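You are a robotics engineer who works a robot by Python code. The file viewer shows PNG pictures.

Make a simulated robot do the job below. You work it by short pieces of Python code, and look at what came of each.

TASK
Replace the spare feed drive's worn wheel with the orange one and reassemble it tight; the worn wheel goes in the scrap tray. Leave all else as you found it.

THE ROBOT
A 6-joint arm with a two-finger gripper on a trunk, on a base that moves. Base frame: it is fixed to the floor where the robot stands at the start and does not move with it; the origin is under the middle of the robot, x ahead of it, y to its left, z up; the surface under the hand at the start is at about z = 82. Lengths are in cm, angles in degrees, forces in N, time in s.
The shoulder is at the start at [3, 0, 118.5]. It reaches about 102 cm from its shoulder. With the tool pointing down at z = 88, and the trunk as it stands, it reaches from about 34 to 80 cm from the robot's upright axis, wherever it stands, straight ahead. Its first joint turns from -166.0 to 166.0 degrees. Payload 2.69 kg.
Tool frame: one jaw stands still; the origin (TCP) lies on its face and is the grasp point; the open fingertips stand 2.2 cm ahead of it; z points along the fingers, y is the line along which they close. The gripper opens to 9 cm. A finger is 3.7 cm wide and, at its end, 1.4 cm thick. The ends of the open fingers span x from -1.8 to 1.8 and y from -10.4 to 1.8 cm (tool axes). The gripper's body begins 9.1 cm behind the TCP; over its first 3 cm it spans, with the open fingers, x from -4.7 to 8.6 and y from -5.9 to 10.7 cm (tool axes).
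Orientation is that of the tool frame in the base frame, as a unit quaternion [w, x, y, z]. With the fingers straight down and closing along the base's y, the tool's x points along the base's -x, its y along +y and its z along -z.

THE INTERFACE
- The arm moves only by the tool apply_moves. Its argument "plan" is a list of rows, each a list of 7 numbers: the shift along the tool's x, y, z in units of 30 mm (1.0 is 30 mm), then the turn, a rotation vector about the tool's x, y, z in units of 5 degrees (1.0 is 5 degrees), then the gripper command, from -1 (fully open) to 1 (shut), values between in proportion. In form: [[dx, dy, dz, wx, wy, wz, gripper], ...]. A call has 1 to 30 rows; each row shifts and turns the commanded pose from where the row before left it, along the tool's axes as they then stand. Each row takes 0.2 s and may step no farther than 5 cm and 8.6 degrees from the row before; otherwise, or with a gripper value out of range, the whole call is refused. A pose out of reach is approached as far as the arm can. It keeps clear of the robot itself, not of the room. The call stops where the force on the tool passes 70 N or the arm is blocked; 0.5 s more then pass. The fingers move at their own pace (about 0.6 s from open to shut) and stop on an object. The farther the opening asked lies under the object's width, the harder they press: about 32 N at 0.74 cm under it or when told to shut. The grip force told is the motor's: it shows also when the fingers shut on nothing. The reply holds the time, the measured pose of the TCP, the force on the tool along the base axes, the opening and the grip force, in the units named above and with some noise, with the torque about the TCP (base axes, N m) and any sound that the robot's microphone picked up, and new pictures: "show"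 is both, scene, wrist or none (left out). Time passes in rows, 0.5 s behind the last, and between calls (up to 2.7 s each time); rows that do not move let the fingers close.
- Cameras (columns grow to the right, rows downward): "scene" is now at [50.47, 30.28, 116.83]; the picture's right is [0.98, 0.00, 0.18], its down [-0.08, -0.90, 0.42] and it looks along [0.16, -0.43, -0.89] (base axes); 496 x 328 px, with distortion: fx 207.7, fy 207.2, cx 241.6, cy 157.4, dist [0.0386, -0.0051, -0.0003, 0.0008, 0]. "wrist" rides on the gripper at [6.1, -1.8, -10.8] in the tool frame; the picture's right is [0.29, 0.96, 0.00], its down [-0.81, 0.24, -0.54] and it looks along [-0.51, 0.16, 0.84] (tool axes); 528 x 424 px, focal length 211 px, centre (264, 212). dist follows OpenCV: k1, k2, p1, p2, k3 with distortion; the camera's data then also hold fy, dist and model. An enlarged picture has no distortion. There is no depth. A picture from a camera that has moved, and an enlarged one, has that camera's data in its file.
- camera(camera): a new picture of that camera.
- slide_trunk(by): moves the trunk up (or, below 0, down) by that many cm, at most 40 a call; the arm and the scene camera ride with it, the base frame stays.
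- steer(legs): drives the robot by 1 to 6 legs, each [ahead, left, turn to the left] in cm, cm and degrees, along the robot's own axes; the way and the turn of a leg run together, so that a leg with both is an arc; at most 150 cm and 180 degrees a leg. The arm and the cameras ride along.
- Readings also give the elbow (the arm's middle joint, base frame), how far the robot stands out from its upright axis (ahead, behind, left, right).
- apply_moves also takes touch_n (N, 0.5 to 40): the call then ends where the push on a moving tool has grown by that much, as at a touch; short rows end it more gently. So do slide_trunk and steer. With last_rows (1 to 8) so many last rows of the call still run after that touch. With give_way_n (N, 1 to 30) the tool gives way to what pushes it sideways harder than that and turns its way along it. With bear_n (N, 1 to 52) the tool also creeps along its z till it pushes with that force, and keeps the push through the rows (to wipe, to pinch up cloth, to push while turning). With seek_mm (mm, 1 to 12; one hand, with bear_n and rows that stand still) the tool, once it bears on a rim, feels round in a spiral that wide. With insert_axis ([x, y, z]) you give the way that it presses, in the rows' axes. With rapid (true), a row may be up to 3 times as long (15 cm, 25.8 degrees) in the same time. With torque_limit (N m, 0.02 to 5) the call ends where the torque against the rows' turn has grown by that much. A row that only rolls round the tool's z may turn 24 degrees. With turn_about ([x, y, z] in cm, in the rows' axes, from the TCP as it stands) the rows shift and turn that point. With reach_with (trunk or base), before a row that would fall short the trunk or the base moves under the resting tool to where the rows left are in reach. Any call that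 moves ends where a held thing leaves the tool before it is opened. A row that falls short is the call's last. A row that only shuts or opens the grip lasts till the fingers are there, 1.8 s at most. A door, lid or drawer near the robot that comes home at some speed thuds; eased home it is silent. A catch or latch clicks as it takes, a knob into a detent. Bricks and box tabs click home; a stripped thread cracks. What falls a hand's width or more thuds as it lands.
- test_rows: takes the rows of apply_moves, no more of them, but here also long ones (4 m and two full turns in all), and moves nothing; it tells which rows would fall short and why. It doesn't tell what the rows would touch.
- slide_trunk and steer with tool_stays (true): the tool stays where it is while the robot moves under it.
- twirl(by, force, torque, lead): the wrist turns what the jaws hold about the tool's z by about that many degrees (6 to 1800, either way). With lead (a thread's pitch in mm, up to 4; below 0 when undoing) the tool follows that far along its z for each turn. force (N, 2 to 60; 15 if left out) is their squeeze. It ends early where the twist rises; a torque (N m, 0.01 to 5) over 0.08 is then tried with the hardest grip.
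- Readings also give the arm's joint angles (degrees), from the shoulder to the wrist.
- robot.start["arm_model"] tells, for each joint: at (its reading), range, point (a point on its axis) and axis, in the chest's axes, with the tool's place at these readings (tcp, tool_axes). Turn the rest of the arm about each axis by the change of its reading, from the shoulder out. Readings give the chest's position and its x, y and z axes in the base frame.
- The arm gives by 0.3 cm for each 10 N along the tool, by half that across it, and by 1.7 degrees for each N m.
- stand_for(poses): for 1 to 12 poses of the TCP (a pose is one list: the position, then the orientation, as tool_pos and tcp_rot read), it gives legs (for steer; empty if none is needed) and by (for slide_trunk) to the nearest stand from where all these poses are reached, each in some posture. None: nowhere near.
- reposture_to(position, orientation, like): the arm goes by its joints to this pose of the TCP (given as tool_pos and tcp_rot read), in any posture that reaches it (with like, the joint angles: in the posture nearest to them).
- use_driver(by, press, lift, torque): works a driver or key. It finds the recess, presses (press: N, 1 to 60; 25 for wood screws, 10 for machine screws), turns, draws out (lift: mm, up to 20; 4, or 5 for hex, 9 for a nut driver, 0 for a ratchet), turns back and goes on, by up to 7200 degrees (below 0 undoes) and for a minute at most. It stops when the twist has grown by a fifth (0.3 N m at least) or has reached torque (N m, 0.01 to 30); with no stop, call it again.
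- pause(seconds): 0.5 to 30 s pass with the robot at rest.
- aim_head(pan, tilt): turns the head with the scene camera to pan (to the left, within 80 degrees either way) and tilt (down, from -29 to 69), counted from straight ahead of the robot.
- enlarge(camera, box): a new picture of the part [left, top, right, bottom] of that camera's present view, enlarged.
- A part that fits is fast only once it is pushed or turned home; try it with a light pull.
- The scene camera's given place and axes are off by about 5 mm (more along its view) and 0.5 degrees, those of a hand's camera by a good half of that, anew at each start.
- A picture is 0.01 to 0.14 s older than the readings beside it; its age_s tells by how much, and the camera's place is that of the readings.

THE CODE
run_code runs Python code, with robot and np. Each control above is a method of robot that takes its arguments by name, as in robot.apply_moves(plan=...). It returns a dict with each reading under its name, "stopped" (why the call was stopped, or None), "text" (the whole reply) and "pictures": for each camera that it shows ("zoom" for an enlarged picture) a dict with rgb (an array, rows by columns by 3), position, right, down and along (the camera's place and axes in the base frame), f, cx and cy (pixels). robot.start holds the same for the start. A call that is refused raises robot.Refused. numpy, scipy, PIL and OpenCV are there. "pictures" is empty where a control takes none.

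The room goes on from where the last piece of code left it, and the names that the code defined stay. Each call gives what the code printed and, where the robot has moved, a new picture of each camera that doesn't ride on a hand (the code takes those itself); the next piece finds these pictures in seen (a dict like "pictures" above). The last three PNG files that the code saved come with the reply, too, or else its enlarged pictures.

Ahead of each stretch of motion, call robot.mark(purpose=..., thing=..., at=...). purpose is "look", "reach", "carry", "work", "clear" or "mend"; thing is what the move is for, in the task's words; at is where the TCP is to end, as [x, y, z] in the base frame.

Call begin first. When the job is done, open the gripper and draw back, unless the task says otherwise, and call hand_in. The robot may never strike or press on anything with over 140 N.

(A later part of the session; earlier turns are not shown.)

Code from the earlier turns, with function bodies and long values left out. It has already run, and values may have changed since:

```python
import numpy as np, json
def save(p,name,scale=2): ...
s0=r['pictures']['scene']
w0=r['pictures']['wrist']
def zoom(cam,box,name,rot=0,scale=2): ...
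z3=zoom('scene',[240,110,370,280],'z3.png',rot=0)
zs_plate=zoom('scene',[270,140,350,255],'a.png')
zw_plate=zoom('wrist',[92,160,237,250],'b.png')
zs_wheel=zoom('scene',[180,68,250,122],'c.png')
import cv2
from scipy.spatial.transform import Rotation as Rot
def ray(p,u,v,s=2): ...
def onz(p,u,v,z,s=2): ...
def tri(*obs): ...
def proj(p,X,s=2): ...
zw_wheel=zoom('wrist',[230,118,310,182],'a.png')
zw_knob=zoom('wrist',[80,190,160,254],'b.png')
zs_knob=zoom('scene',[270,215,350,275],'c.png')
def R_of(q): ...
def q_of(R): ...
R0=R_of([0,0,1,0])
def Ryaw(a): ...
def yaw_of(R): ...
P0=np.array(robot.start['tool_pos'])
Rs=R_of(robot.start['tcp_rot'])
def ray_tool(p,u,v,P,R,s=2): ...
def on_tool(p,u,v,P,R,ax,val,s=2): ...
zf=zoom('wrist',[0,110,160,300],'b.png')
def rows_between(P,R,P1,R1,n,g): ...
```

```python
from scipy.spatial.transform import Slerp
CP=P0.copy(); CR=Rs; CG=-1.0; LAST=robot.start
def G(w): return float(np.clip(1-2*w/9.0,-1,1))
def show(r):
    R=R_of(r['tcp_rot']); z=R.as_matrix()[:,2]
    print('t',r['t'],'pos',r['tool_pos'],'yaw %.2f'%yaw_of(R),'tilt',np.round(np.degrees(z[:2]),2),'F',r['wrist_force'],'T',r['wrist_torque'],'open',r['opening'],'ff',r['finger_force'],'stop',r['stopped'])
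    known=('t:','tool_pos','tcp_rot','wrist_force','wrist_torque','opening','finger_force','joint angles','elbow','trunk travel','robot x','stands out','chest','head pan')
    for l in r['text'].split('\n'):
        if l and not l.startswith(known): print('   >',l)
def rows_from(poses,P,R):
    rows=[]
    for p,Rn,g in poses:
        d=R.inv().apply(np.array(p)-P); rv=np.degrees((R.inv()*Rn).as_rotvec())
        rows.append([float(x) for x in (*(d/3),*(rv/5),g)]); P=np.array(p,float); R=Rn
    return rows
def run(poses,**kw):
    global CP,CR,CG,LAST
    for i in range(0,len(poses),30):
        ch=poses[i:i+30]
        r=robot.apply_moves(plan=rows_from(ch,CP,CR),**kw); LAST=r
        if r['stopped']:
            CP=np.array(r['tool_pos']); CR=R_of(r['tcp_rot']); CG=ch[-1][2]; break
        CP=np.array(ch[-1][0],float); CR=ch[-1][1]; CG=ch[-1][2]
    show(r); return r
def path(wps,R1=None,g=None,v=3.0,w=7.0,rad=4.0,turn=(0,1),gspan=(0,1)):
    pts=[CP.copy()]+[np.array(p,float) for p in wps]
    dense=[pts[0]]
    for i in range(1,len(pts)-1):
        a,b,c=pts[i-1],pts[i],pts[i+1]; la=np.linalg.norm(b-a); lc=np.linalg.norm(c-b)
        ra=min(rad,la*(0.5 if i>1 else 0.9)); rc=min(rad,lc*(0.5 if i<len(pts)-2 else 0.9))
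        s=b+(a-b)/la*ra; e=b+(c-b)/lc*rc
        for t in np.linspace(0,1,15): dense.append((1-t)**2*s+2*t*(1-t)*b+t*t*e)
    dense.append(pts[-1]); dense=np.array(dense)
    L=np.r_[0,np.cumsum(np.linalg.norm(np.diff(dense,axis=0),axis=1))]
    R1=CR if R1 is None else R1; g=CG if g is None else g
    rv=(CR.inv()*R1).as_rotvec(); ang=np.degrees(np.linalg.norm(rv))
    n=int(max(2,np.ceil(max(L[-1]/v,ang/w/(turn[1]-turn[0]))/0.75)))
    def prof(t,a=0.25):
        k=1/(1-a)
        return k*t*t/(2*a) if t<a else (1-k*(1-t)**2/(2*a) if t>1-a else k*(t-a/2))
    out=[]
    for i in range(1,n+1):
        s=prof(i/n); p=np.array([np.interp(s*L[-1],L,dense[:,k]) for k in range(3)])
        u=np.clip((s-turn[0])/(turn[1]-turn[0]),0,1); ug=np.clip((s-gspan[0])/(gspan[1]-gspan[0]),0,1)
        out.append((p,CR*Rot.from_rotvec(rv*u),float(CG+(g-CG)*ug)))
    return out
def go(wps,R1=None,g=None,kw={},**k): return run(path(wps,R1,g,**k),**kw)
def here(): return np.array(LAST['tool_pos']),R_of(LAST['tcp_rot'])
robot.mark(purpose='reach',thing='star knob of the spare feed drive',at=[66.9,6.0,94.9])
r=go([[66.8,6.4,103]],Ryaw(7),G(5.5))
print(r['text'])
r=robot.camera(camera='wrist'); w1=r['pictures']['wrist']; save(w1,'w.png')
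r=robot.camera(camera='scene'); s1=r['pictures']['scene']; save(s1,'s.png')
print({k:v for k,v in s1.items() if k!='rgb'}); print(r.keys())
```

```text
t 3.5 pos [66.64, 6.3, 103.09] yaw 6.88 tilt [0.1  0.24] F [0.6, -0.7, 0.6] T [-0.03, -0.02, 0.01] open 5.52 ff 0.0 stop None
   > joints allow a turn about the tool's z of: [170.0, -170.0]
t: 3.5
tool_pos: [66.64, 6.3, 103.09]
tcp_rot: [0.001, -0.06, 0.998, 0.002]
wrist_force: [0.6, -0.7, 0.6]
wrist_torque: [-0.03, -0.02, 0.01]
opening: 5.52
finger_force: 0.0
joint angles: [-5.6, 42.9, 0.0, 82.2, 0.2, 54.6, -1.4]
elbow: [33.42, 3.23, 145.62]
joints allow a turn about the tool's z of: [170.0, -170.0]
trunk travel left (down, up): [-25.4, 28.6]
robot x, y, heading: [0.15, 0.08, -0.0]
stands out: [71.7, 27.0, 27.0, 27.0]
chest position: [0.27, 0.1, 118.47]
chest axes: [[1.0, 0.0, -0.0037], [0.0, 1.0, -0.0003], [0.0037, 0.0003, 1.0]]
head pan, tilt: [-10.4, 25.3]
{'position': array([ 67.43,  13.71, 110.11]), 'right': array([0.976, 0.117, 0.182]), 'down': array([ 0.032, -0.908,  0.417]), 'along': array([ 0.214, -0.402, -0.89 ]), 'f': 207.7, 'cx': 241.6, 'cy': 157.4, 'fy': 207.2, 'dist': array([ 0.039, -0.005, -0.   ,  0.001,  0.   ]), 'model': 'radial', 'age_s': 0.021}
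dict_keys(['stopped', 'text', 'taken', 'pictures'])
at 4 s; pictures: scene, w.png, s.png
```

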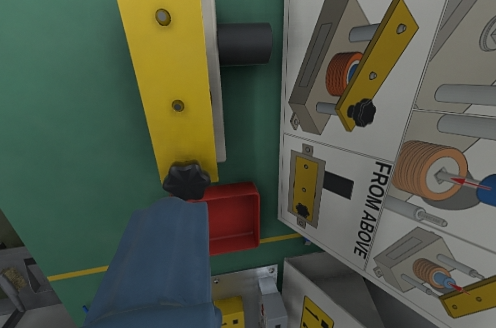

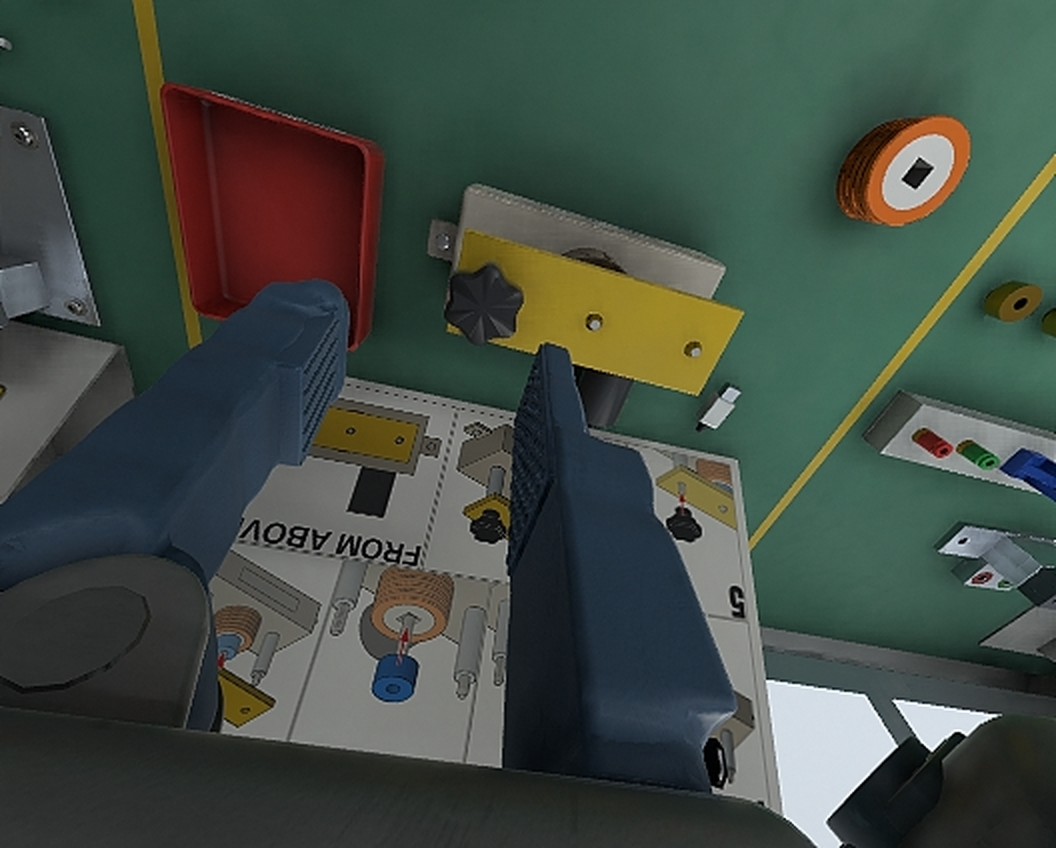

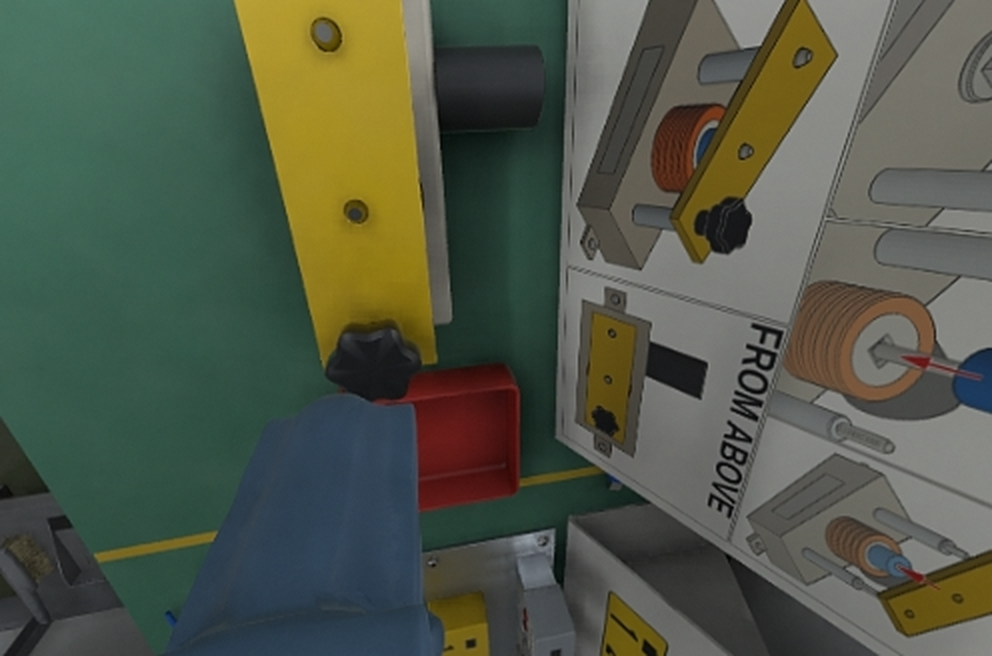

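```python
P1,R1_=here()
zw1_plate=zoom('wrist',[210,85,380,205],'a.png')
zs1_pins=zoom('scene',[100,0,260,125],'b.png')
zs1_knob=zoom('scene',[145,145,235,205],'c.png')
```

```text
at 4 s; pictures: a.png, b.png, c.png
```

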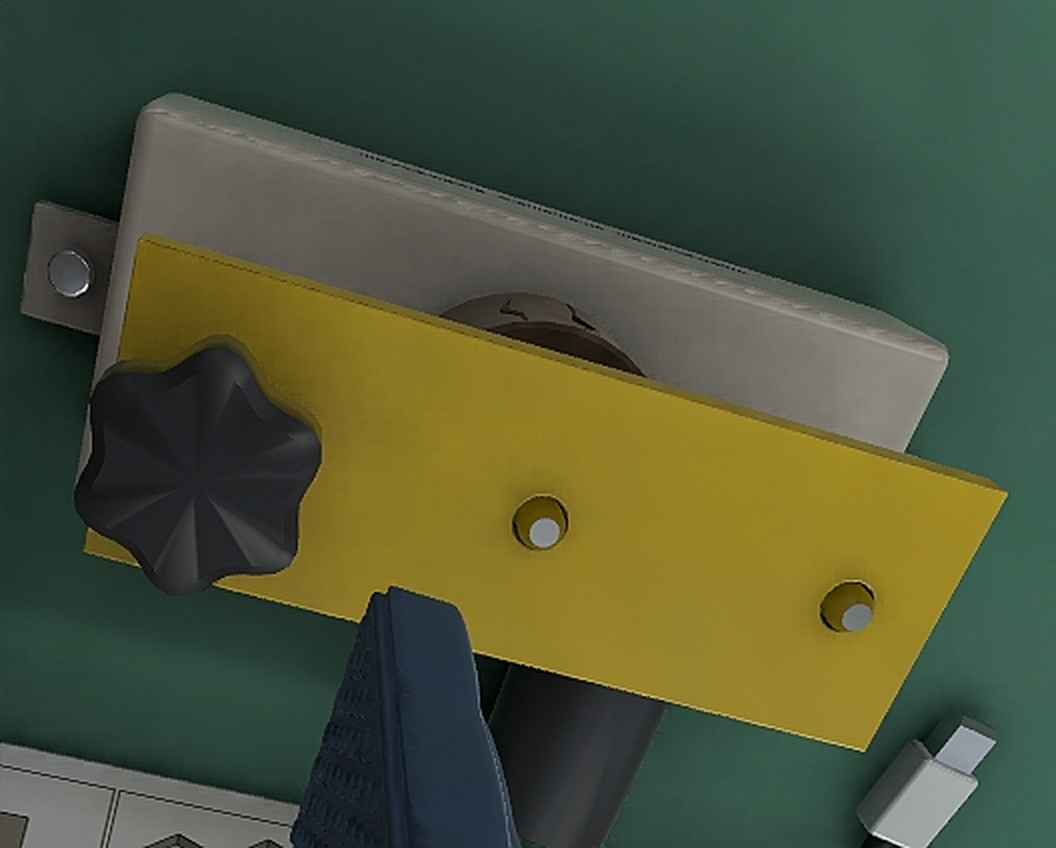

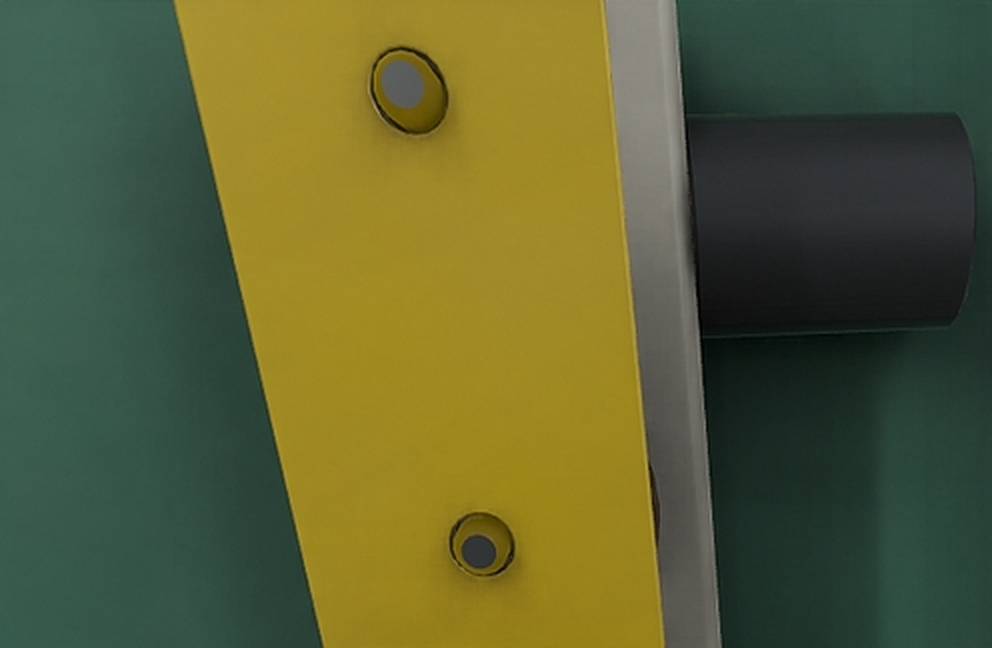

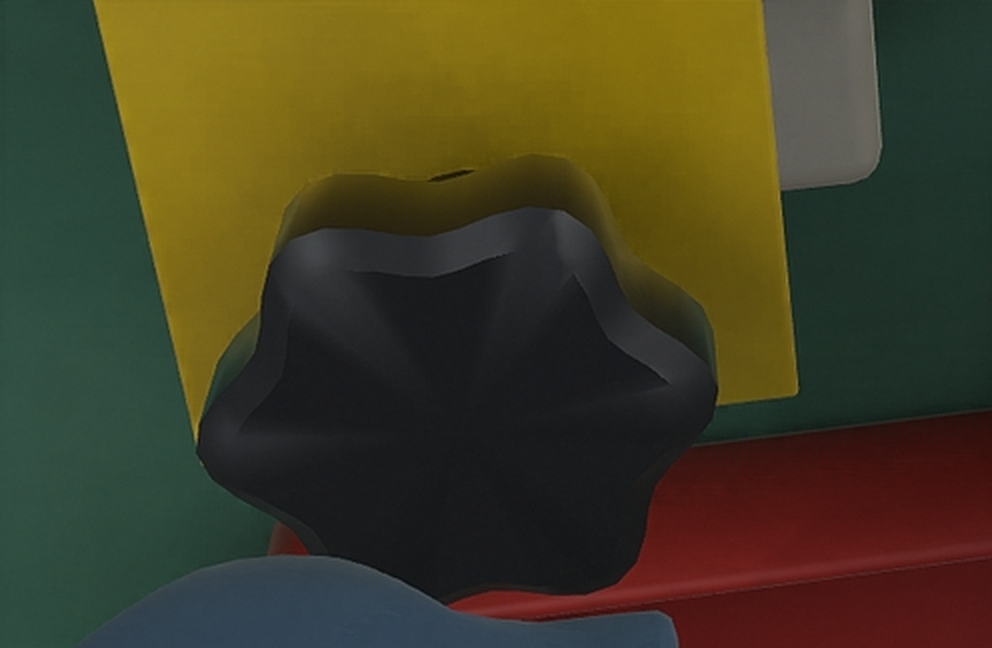

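```python
zw1_knob=zoom('wrist',[202,112,290,183],'a.png')
zw1_wheel=zoom('wrist',[410,50,498,121],'b.png')
zs1_card=zoom('scene',[270,110,430,260],'c.png')
```

```text
at 4 s; pictures: a.png, b.png, c.png
```

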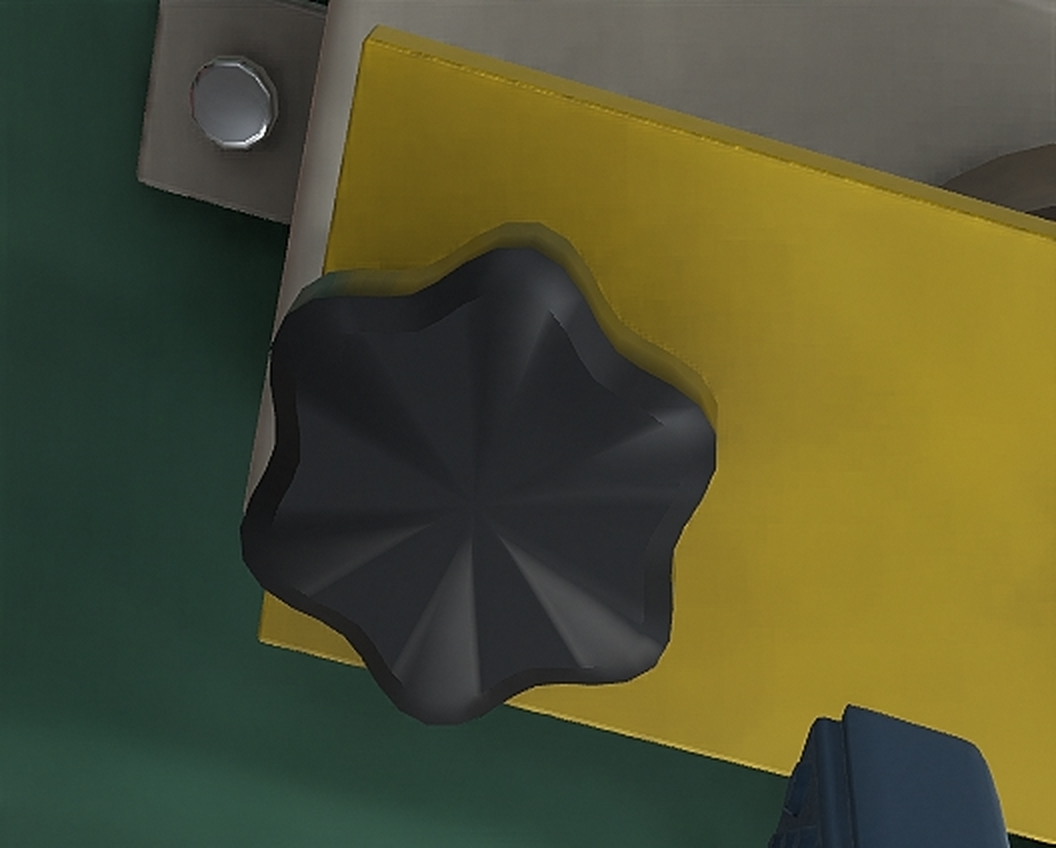

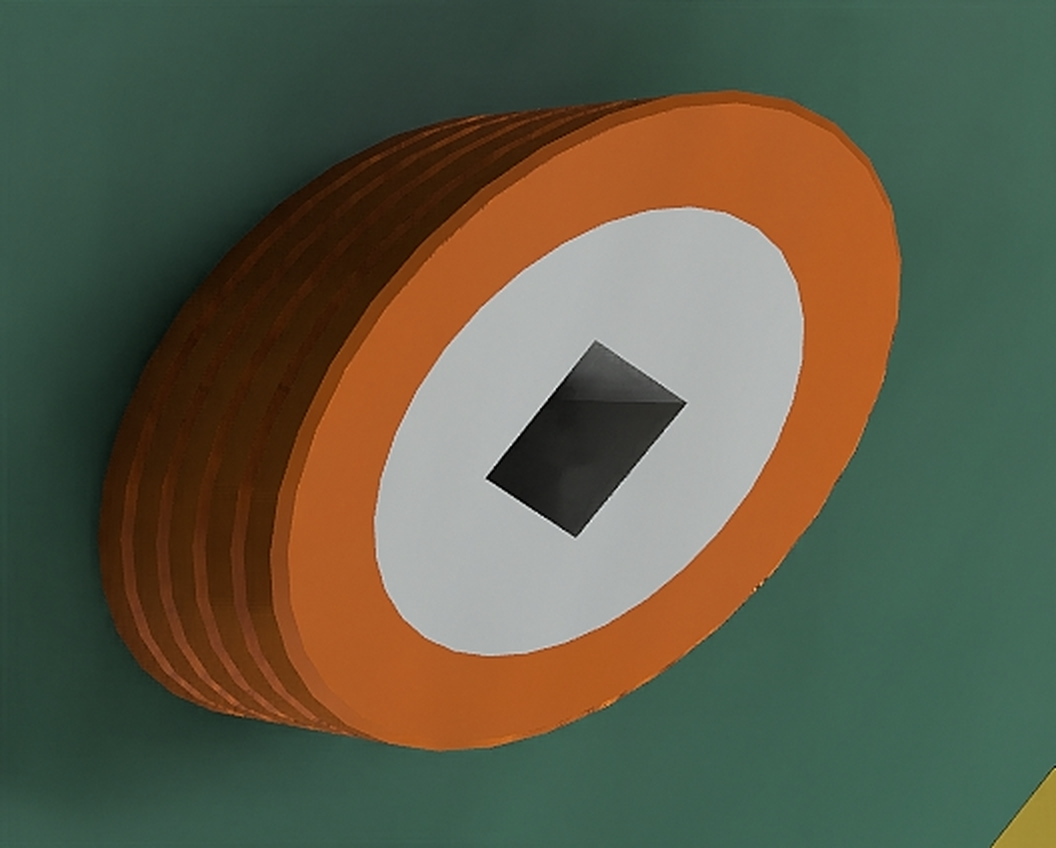

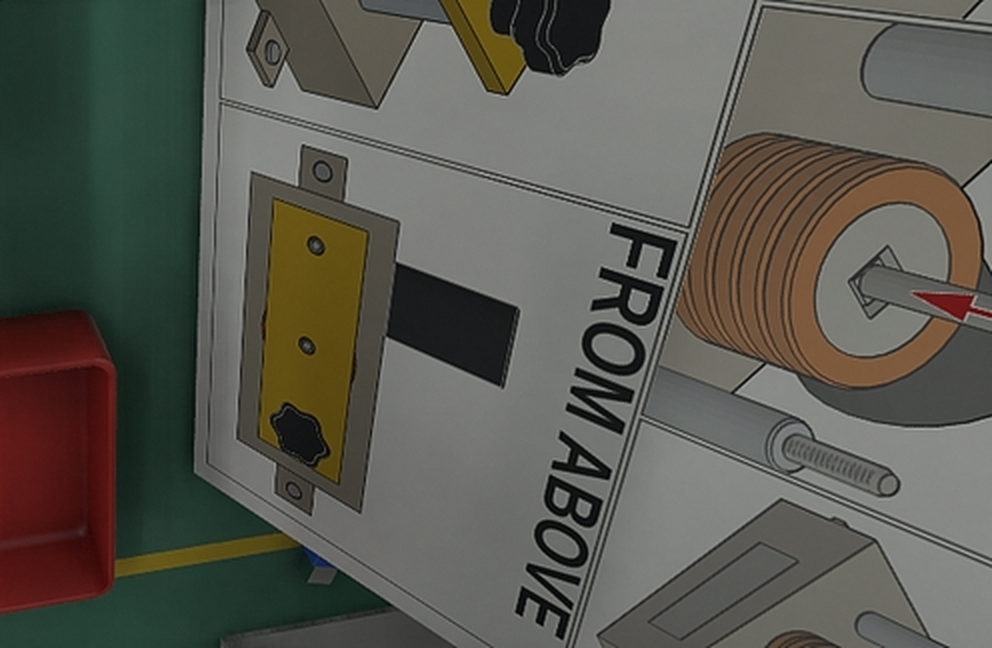

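```python
from scipy.optimize import least_squares
OBS=[]
def camof(p): return 's' if p['rgb'].shape[1]==496 else 'w'
def add(pose,p,**pts):
    for n,uv in pts.items(): OBS.append((n,pose,p,uv))
POSES={0:P0,1:P1}
add(0,zs_plate,pinL=(522,169),pinC=(521,352),c1=(414,124),c2=(611,82),c3=(429,556),k1=(816,379),k2=(806,454),k3=(823,326),k4=(792,567))
add(0,zw_plate,pinL=(730,564),pinC=(466,531),c1=(812,465),c2=(811,648),c3=(99,378),k1=(261,779),k2=(133,767),k3=(348,786))
add(0,zs_wheel,h1=(436,286),h2=(544,284),h3=(548,393),h4=(442,396))
add(0,zw_wheel,h1=(591,416),h2=(560,511),h3=(467,482),h4=(497,387))
add(0,zs_knob,knob=(621,279)); add(0,zw_knob,knob=(394,446))
add(1,zw1_plate,pinL=(857,617),pinC=(544,533),c1=(1008,493),c2=(865,751),c3=(139,240))
add(1,zs1_pins,pinL=(403,84),pinC=(478,551))
add(1,zs1_knob,c4=(799,394),knob=(459,432))
add(1,zw1_knob,knob=(474,505),c4=(258,641))
add(1,zw1_wheel,h1=(687,403),h2=(576,538),h3=(485,478),h4=(596,340))
add(1,zs1_card,k1=(316,245),k2=(306,345),k3=(322,171),k4=(294,490))
add(1,w1,k1=(399,440),k2=(351,431),k3=(431,446))
CAL={'s':np.zeros(7),'w':np.zeros(7)}
def camM(p):
    M=np.array([p['right'],p['down'],p['along']]).T; U,_,V=np.linalg.svd(M); return U@V
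def dcam(p,u,v,s=2):
    x=(u/s-p['cx'])/p['f']; y=(v/s-p['cy'])/p.get('fy',p['f'])
    if 'dist' in p: x,y=cv2.undistortPoints(np.array([[[x,y]]],float),np.eye(3),np.array(p['dist'],float))[0,0]
    return np.array([x,y])
def ray(p,u,v,s=2):
    c=CAL[camof(p)]; M=camM(p); xy=dcam(p,u,v,s)/(1+c[6])
    d=M@Rot.from_rotvec(c[3:6]).apply([*xy,1]); return np.array(p['position'])+M@c[:3],d/np.linalg.norm(d)
def proj(p,X,s=2):
    c=CAL[camof(p)]; M=camM(p); q=Rot.from_rotvec(c[3:6]).inv().apply((np.array(X,float)-p['position']-M@c[:3])@M)
    return np.stack([p['cx']+p['f']*(1+c[6])*q[...,0]/q[...,2],p['cy']+p.get('fy',p['f'])*(1+c[6])*q[...,1]/q[...,2]],-1)*s
LEVEL=[['c1','c2','c3','c4'],['h1','h2','h3','h4']]
def BA(verbose=True):
    global PT
    names=sorted({o[0] for o in OBS if sum(q[0]==o[0] for q in OBS)>1}); ps=sorted(POSES)
    ob=[(names.index(n),ps.index(k),camof(p),camM(p),np.array(p['position']),dcam(p,*uv),p['f']) for n,k,p,uv in OBS if n in names]
    X0=[tri(*[(o[2],*o[3]) for o in OBS if o[0]==n])[0] for n in names]
    x0=np.r_[CAL['s'],CAL['w'],np.zeros(6*len(ps)),np.ravel(X0)]
    def f(x):
        C={'s':x[:7],'w':x[7:14]}; D=x[14:14+6*len(ps)].reshape(-1,6); X=x[14+6*len(ps):].reshape(-1,3); out=[]
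        RC={k:Rot.from_rotvec(C[k][3:6]).as_matrix() for k in C}
        for i,k,cn,M,o,xy,ff in ob:
            c=C[cn]; Y=X[i]-D[k,:3]-np.cross(D[k,3:],X[i]-POSES[ps[k]])
            q=((Y-o-M@c[:3])@M)@RC[cn]; sig=np.hypot(0.6/ff,0.0007)
            out+=list((q[:2]/q[2]*(1+c[6])-xy)/sig)
        out+=list(C['s']/[.3,.3,.45,.007,.007,.007,.004])+list(C['w']/[.2,.2,.3,.005,.005,.005,.004])+list((D/[.04,.04,.04,.0012,.0012,.0012]).ravel())
        for L in LEVEL:
            zz=np.array([X[names.index(n),2] for n in L if n in names]); out+=list((zz-zz.mean())/0.02)
        return np.array(out)
    s=least_squares(f,x0); x=s.x; CAL['s']=x[:7]; CAL['w']=x[7:14]
    sd=np.sqrt(np.diag(np.linalg.inv(s.jac.T@s.jac)))
    X=x[14+6*len(ps):].reshape(-1,3); S=sd[14+6*len(ps):].reshape(-1,3); PT=dict(zip(names,X))
    if verbose:
        print('rms',np.sqrt(np.mean(s.fun[:2*len(ob)]**2)))
        for k,o in (('s',0),('w',7)): print(k,CAL[k][:3],np.degrees(CAL[k][3:6]),round(CAL[k][6],4),'sd',sd[o:o+3])
        for n,a,b in zip(names,X,S): print(n,a,b)
        for j,o in enumerate(ob):
            if np.abs(s.fun[2*j:2*j+2]).max()>2.5: print('outlier',names[o[0]],ps[o[1]],o[2],s.fun[2*j:2*j+2])
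BA()
```

```text
rms 0.3636021648254919
s [0.05  0.021 0.729] [ 0.017 -0.466  0.228] -0.0014 sd [0.171 0.182 0.229]
w [ 0.048  0.05  -0.244] [ 0.259 -0.014 -0.01 ] 0.0027 sd [0.171 0.172 0.239]
c1 [62.366 16.958 91.946] [0.194 0.178 0.238]
c2 [67.479 17.681 91.958] [0.194 0.177 0.238]
c3 [64.535  2.11  91.945] [0.198 0.19  0.238]
c4 [69.679  2.843 91.951] [0.196 0.188 0.238]
h1 [51.524 25.744 85.033] [0.209 0.184 0.246]
h2 [52.799 25.734 85.035] [0.208 0.184 0.246]
h3 [52.784 24.462 85.033] [0.208 0.184 0.246]
h4 [51.509 24.477 85.036] [0.209 0.184 0.245]
k1 [81.998  1.912 86.46 ] [0.225 0.204 0.278]
k2 [82.571 -1.736 86.485] [0.231 0.214 0.28 ]
k3 [81.524  4.416 86.506] [0.222 0.198 0.276]
k4 [83.794 -8.067 86.285] [0.3   0.338 0.36 ]
knob [66.846  4.146 94.695] [0.193 0.184 0.237]
pinC [66.005  9.898 92.435] [0.193 0.18  0.239]
pinL [65.167 15.663 92.442] [0.192 0.176 0.238]
at 4 s; pictures: none, as the robot has not moved
```

```python
zs_tip=zoom('scene',[120,180,220,246],'a.png')
zw_tip=zoom('wrist',[230,160,330,240],'b.png')
zw_mov=zoom('wrist',[95,130,215,240],'c.png')
```

```text
at 4 s; pictures: a.png, b.png, c.png
```

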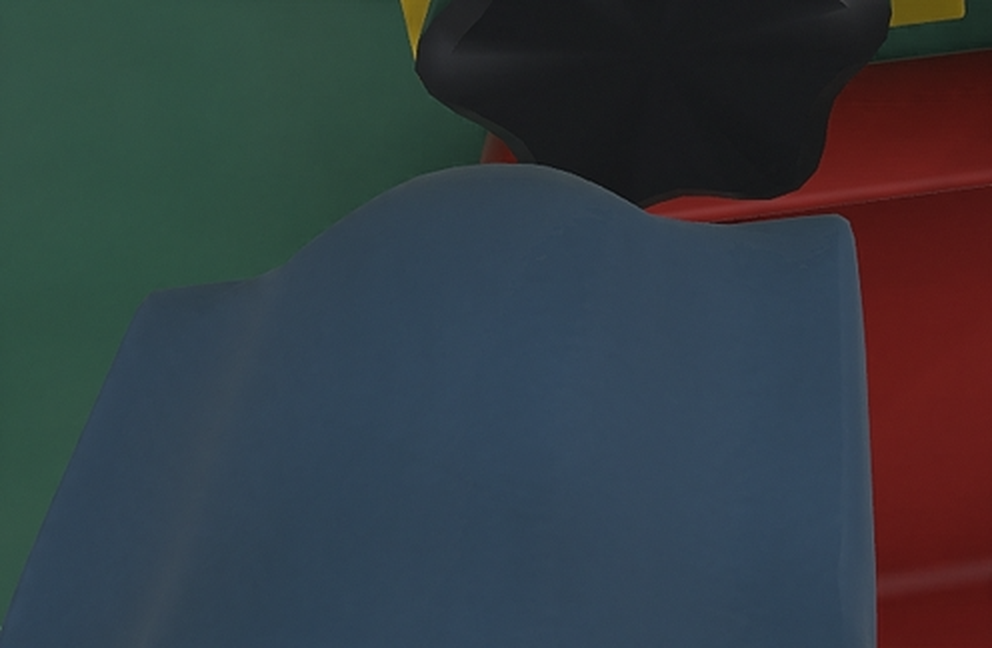

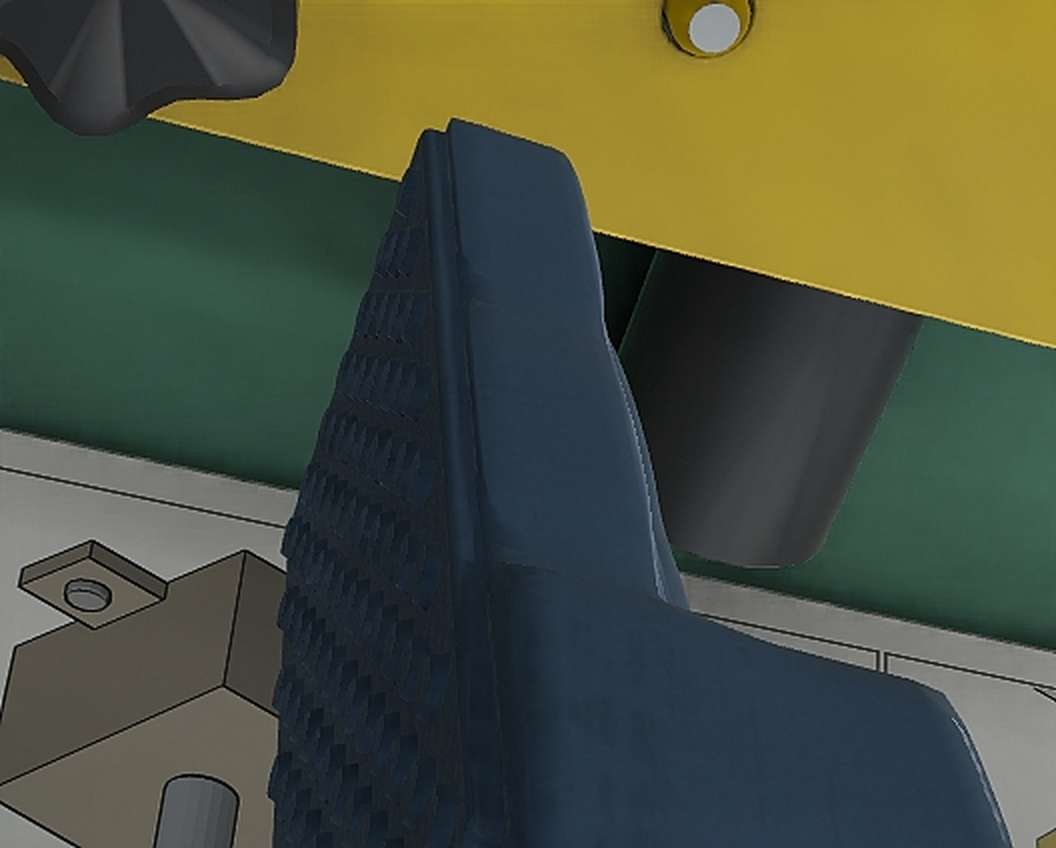

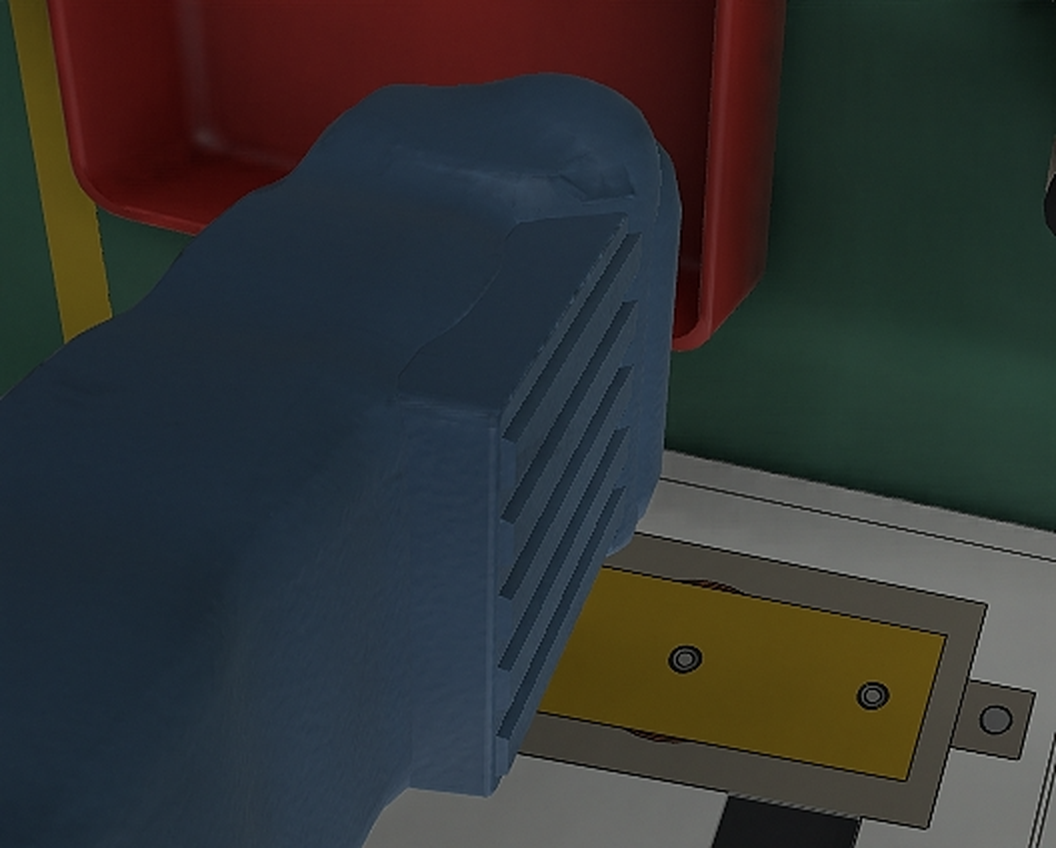

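```python
X,e=tri((zs_tip,150,292),(zw_tip,570,156)); print('fixed tip outer corner',R1_.inv().apply(X-P1),e)
zt=R1_.inv().apply(X-P1)[2]
print('other corner',on_tool(zs_tip,850,215,P1,R1_,2,zt),'bump',on_tool(zs_tip,500,164,P1,R1_,2,zt))
for zz in (2.0,2.2): print(zz,on_tool(zs_tip,150,292,P1,R1_,2,zz),on_tool(zs_tip,850,215,P1,R1_,2,zz),on_tool(zw_tip,570,156,P1,R1_,2,zz),on_tool(zw_tip,452,119,P1,R1_,2,zz),on_tool(zw_tip,424,130,P1,R1_,2,zz),on_tool(zw_tip,286,525,P1,R1_,2,zz))
for xx in (1.5,1.8):
    print('x=',xx)
    a=[on_tool(zf,*q,P0,Rs,0,xx) for q in [(386,152),(373,298),(400,115),(300,62),(150,85)]]
    b=[on_tool(zw_mov,*q,P1,R1_,0,xx) for q in [(627,212),(498,415),(655,140),(550,72),(385,88)]]
    print(np.array(a));print(np.array(b))
    print('far corner',on_tool(zf,408,537,P0,Rs,0,-xx),on_tool(zw_mov,490,795,P1,R1_,0,-xx))
    print('angles',np.degrees(np.arctan2(*(a[0]-a[1])[1:])),np.degrees(np.arctan2(*(b[0]-b[1])[1:])))
for xx in (1.5,2,2.5): print('hinge',on_tool(w1,60,637,P1,R1_,0,xx))
kc=PT['knob']
for q in [(530,249),(714,440),(650,668),(442,724),(243,545),(295,320)]:
    d=onz(zw1_knob,*q,kc[2]-0.2)-kc; print(np.hypot(*d[:2]),np.degrees(np.arctan2(d[1],d[0])))
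d=PT['pinL']-PT['knob']; print('drive yaw',np.degrees(np.arctan2(-d[0],d[1])))
```

```text
fixed tip outer corner [1.656 0.813 1.924] [0.032, 0.032]
other corner [-1.574  0.781  1.924] bump [-0.003  1.292  1.924]
2.0 [1.666 0.733 2.   ] [-1.571  0.724  2.   ] [1.654 0.848 2.   ] [1.673 0.081 2.   ] [ 1.556 -0.061  2.   ] [-1.405 -0.099  2.   ]
2.2 [1.75  0.584 2.2  ] [-1.565  0.575  2.2  ] [1.582 0.891 2.2  ] [1.601 0.111 2.2  ] [ 1.483 -0.032  2.2  ] [-1.525 -0.071  2.2  ]
x= 1.5
[[  1.5    -8.985  -0.964]
 [  1.5    -7.3    -3.688]
 [  1.5    -9.505   0.051]
 [  1.5   -11.03    0.758]
 [  1.5   -11.227  -0.886]]
[[ 1.5   -5.733  0.04 ]
 [ 1.5   -5.267 -2.966]
 [ 1.5   -6.065  1.468]
 [ 1.5   -7.153  2.252]
 [ 1.5   -7.777  1.008]]
far corner [-1.5   -7.661 -3.263] [-1.5   -5.432 -2.597]
angles -31.749726451784156 -8.81372980178427
x= 1.8
[[  1.8    -8.538  -1.588]
 [  1.8    -6.958  -4.142]
 [  1.8    -9.025  -0.637]
 [  1.8   -10.455   0.025]
 [  1.8   -10.639  -1.515]]
[[ 1.8   -5.492 -0.643]
 [ 1.8   -5.055 -3.461]
 [ 1.8   -5.804  0.696]
 [ 1.8   -6.823  1.43 ]
 [ 1.8   -7.408  0.264]]
far corner [-1.8   -7.885 -2.968] [-1.8   -5.568 -2.279]
angles -31.749726451784138 -8.813729801784289
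hinge [ 1.5   -4.927 -8.64 ]
hinge [ 2.    -4.61  -8.873]
hinge [ 2.5   -4.293 -9.106]
1.9375215418262222 -171.2863200100548
1.906331773161518 127.89944692958667
1.8950554556812509 67.81058993413028
1.8760784376063584 11.752494265029776
1.884837528379065 -55.714864845100934
1.8723387290643456 -113.1516872813108
drive yaw 8.29779534716796
at 4 s; pictures: none, as the robot has not moved
```

```python
def sync():
    global CP,CR
    CP,CR=here()
def tcp_for(c,yaw,off,z): 
    p=np.array([c[0],c[1],z],float)+Ryaw(yaw).apply([0,off,0]); return p
def pics(tag=''):
    w=robot.camera(camera='wrist')['pictures']['wrist']; save(w,'w.png'); return w
sync()
T=tcp_for(PT['knob'],8,2.15,94.55)
robot.mark(purpose='reach',thing='star knob',at=list(T))
r=go([T],Ryaw(8),G(4.5),v=2.0)
P2,R2=here(); POSES[2]=P2
w2=pics()
zw2=zoom('wrist',[150,120,300,240],'a.png')
zs2=zoom('scene',[90,30,290,230],'b.png')
```

```text
t 5.0 pos [66.5, 6.44, 94.57] yaw 8.26 tilt [-0.46 -0.03] F [-0.4, -0.2, -0.9] T [0.03, 0.0, -0.01] open 4.49 ff 0.1 stop None
   > joints allow a turn about the tool's z of: [170.0, -170.0]
at 5 s; pictures: scene, w.png, a.png, b.png
```

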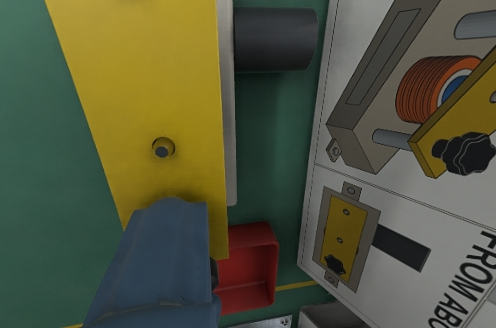

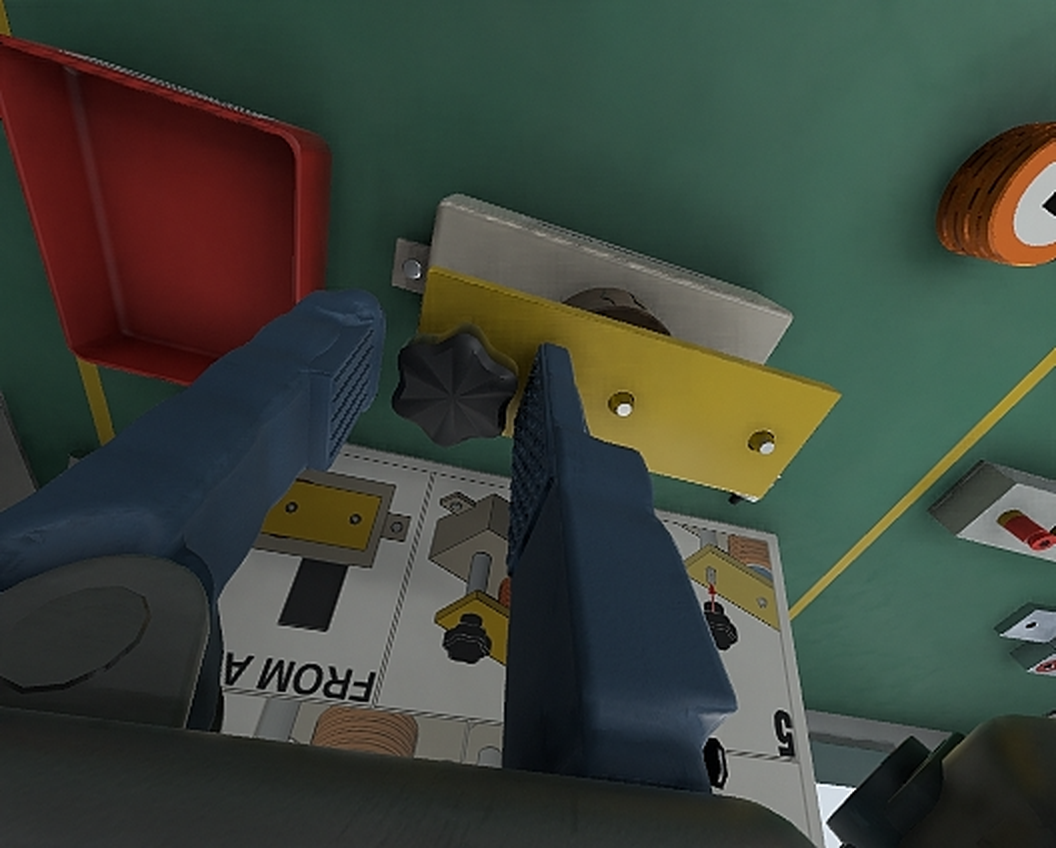

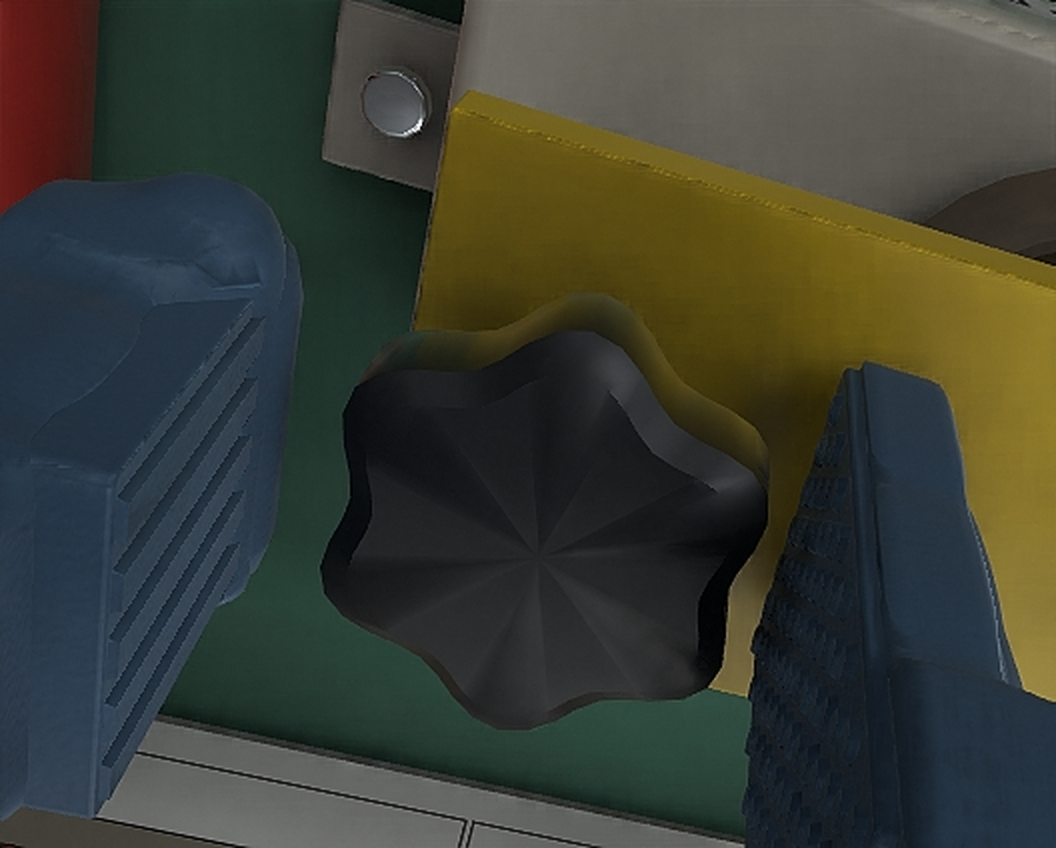

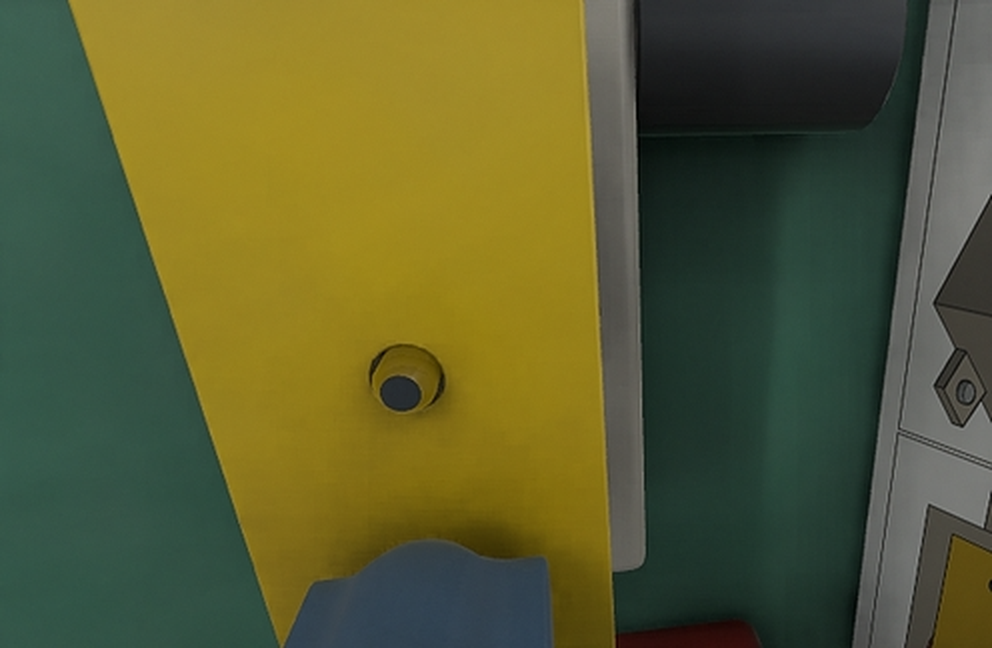

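```python
add(2,zw2,knob=(538,557),c3=(454,109))
add(2,zs2,pinC=(400,393))
add(2,w2,pinC=(625,409),pinL=(767,448),c1=(841,395),c2=(758,502),k1=(356,519),k2=(291,508),k3=(397,526))
BA()
def intool(X,P=None,R=None):
    if P is None: P,R=here()
    return R.inv().apply(np.array(X)-P)
print(intool(PT['knob']),intool(onz(zw2,538,557,PT['knob'][2])))
print(intool(w2['position']),intool(w1['position'],P1,R1_),intool(w0['position'],P0,Rs))
for q in [(592,333),(766,510),(706,692),(520,730),(322,578),(358,390)]:
    X=onz(zw2,*q,PT['knob'][2]-0.2); d=X-PT['knob']; print(intool(X),np.hypot(*d[:2]),np.degrees(np.arctan2(d[1],d[0])))
# plate thickness
for t in (0.5,0.6,0.7,0.8): print(t,proj(zw2,PT['c3']-[0,0,t]),proj(zs_plate,PT['c1']-[0,0,t]),proj(zw_knob,PT['c3']-[0,0,t]))
```

```text
rms 0.5401551935889344
s [ 0.056 -0.051  0.708] [-0.107 -0.472  0.167] -0.0006 sd [0.168 0.179 0.227]
w [ 0.036  0.053 -0.264] [0.218 0.042 0.009] 0.0031 sd [0.17  0.171 0.236]
c1 [62.367 16.993 91.984] [0.184 0.171 0.231]
c2 [67.499 17.714 91.996] [0.183 0.169 0.231]
c3 [64.533  2.159 91.981] [0.187 0.179 0.231]
c4 [69.674  2.884 91.983] [0.186 0.177 0.231]
h1 [51.533 25.758 85.142] [0.198 0.178 0.236]
h2 [52.805 25.748 85.144] [0.197 0.177 0.236]
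h3 [52.791 24.479 85.14 ] [0.197 0.177 0.236]
h4 [51.519 24.494 85.143] [0.197 0.178 0.236]
k1 [81.903  2.02  86.586] [0.204 0.185 0.257]
k2 [82.505 -1.638 86.594] [0.21  0.192 0.259]
k3 [81.463  4.488 86.59 ] [0.201 0.181 0.255]
k4 [83.721 -7.945 86.408] [0.285 0.318 0.343]
knob [66.843  4.183 94.713] [0.184 0.174 0.231]
pinC [65.997  9.932 92.496] [0.183 0.172 0.231]
pinL [65.161 15.701 92.488] [0.182 0.169 0.232]
[-0.014 -2.283 -0.144] [-0.018 -2.271 -0.144]
[  6.115  -1.927 -10.593] [  6.195  -1.908 -10.641] [  6.19   -1.861 -10.696]
[ 1.897 -2.27   0.071] 1.9127849513975563 -172.10795656360418
[ 0.831 -0.577  0.064] 1.90402587466394 124.66827385313938
[-1.038 -0.589  0.049] 1.9784061910469932 67.13868136047348
[-1.91  -2.081  0.041] 1.9053316865751155 14.341459298692826
[-0.851 -3.975  0.048] 1.8870702275520337 -55.45990289411033
[ 0.918 -3.918  0.062] 1.8834603138291495 -111.46874027536899
0.5 [463.353  95.673] [405.855 114.741] [364.125  93.156]
0.6 [465.439  93.328] [404.275 113.007] [369.391  89.203]
0.7 [467.498  91.012] [402.705 111.284] [374.631  85.269]
0.8 [469.532  88.725] [401.144 109.571] [379.844  81.356]
at 5 s; pictures: none, as the robot has not moved
```

```python
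for w_,s_,P_,R_ in ((w0,s0,P0,Rs),(w1,s1,P1,R1_),(w2,zs2,P2,R2)):
    print(camM(w_).T@(s_['position']-w_['position']), np.degrees((R_.inv()*Rot.from_matrix(camM(w_))).as_rotvec()), repr(w_['position'].tolist()))
sync()
T=tcp_for(PT['knob'],8,1.76,94.55)
robot.mark(purpose='reach',thing='star knob',at=list(T))
ps=path([T],Ryaw(8),G(3.8))
ps+=[(T,Ryaw(8),G(3.1))]*3
r=run(ps)
zw3=zoom('wrist',[150,120,300,240],'a.png')
print(intool(PT['knob']),intool(zw3['position']),np.degrees((here()[1].inv()*Rot.from_matrix(camM(zw3))).as_rotvec()))
```

```text
[6.472 6.581 8.559] [-27.81  -20.621  71.236] [42.62, 21.17, 120.55]
[6.536 6.655 8.547] [-27.804 -20.719  71.153] [60.7, 3.62, 113.71]
[6.477 6.609 8.546] [-27.991 -20.656  71.117] [60.81, 3.66, 105.21]
t 6.4 pos [66.54, 6.05, 94.64] yaw 7.91 tilt [0.11 0.01] F [-3.5, 3.6, 2.0] T [0.03, -0.04, -0.02] open 3.45 ff 15.6 stop None
   > mean force: [-2.98, 5.51, 1.15]
   > joints allow a turn about the tool's z of: [170.0, -170.0]
[-0.044 -1.891 -0.072] [  6.076  -1.88  -10.572] [-27.756 -20.761  71.097]
at 6 s; pictures: scene, a.png
```

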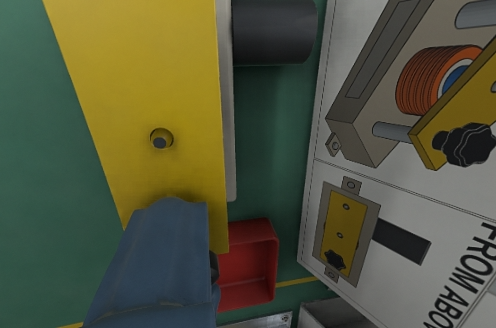

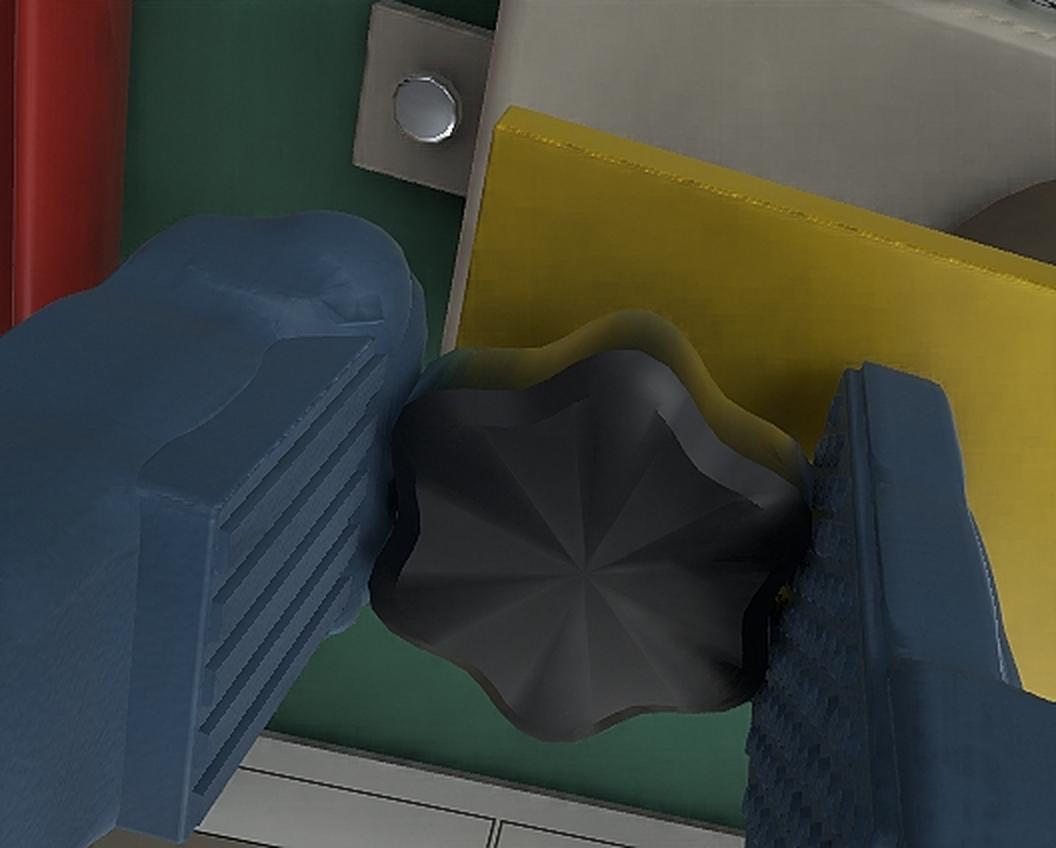

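```python
KNOB_TIGHT=here()
robot.mark(purpose='work',thing='star knob',at=[66.55,6.0,96.0])
r=robot.twirl(by=-360,force=25,torque=1.5,lead=-1.25); LAST=r; show(r)
w=pics()
zw4=zoom('wrist',[150,120,300,240],'a.png')
```

```text
t 27.5 pos [66.1, 2.59, 94.65] yaw 156.82 tilt [ 0.16 -0.38] F [3.3, 1.3, 0.0] T [-0.28, 0.11, -0.09] open 3.45 ff 31.9 stop the arm has no room for the strokes
   > fingers rolled: -158.0
   > strokes: 5
   > stopped: the arm has no room for the strokes
at 27 s; pictures: scene, w.png, a.png
```

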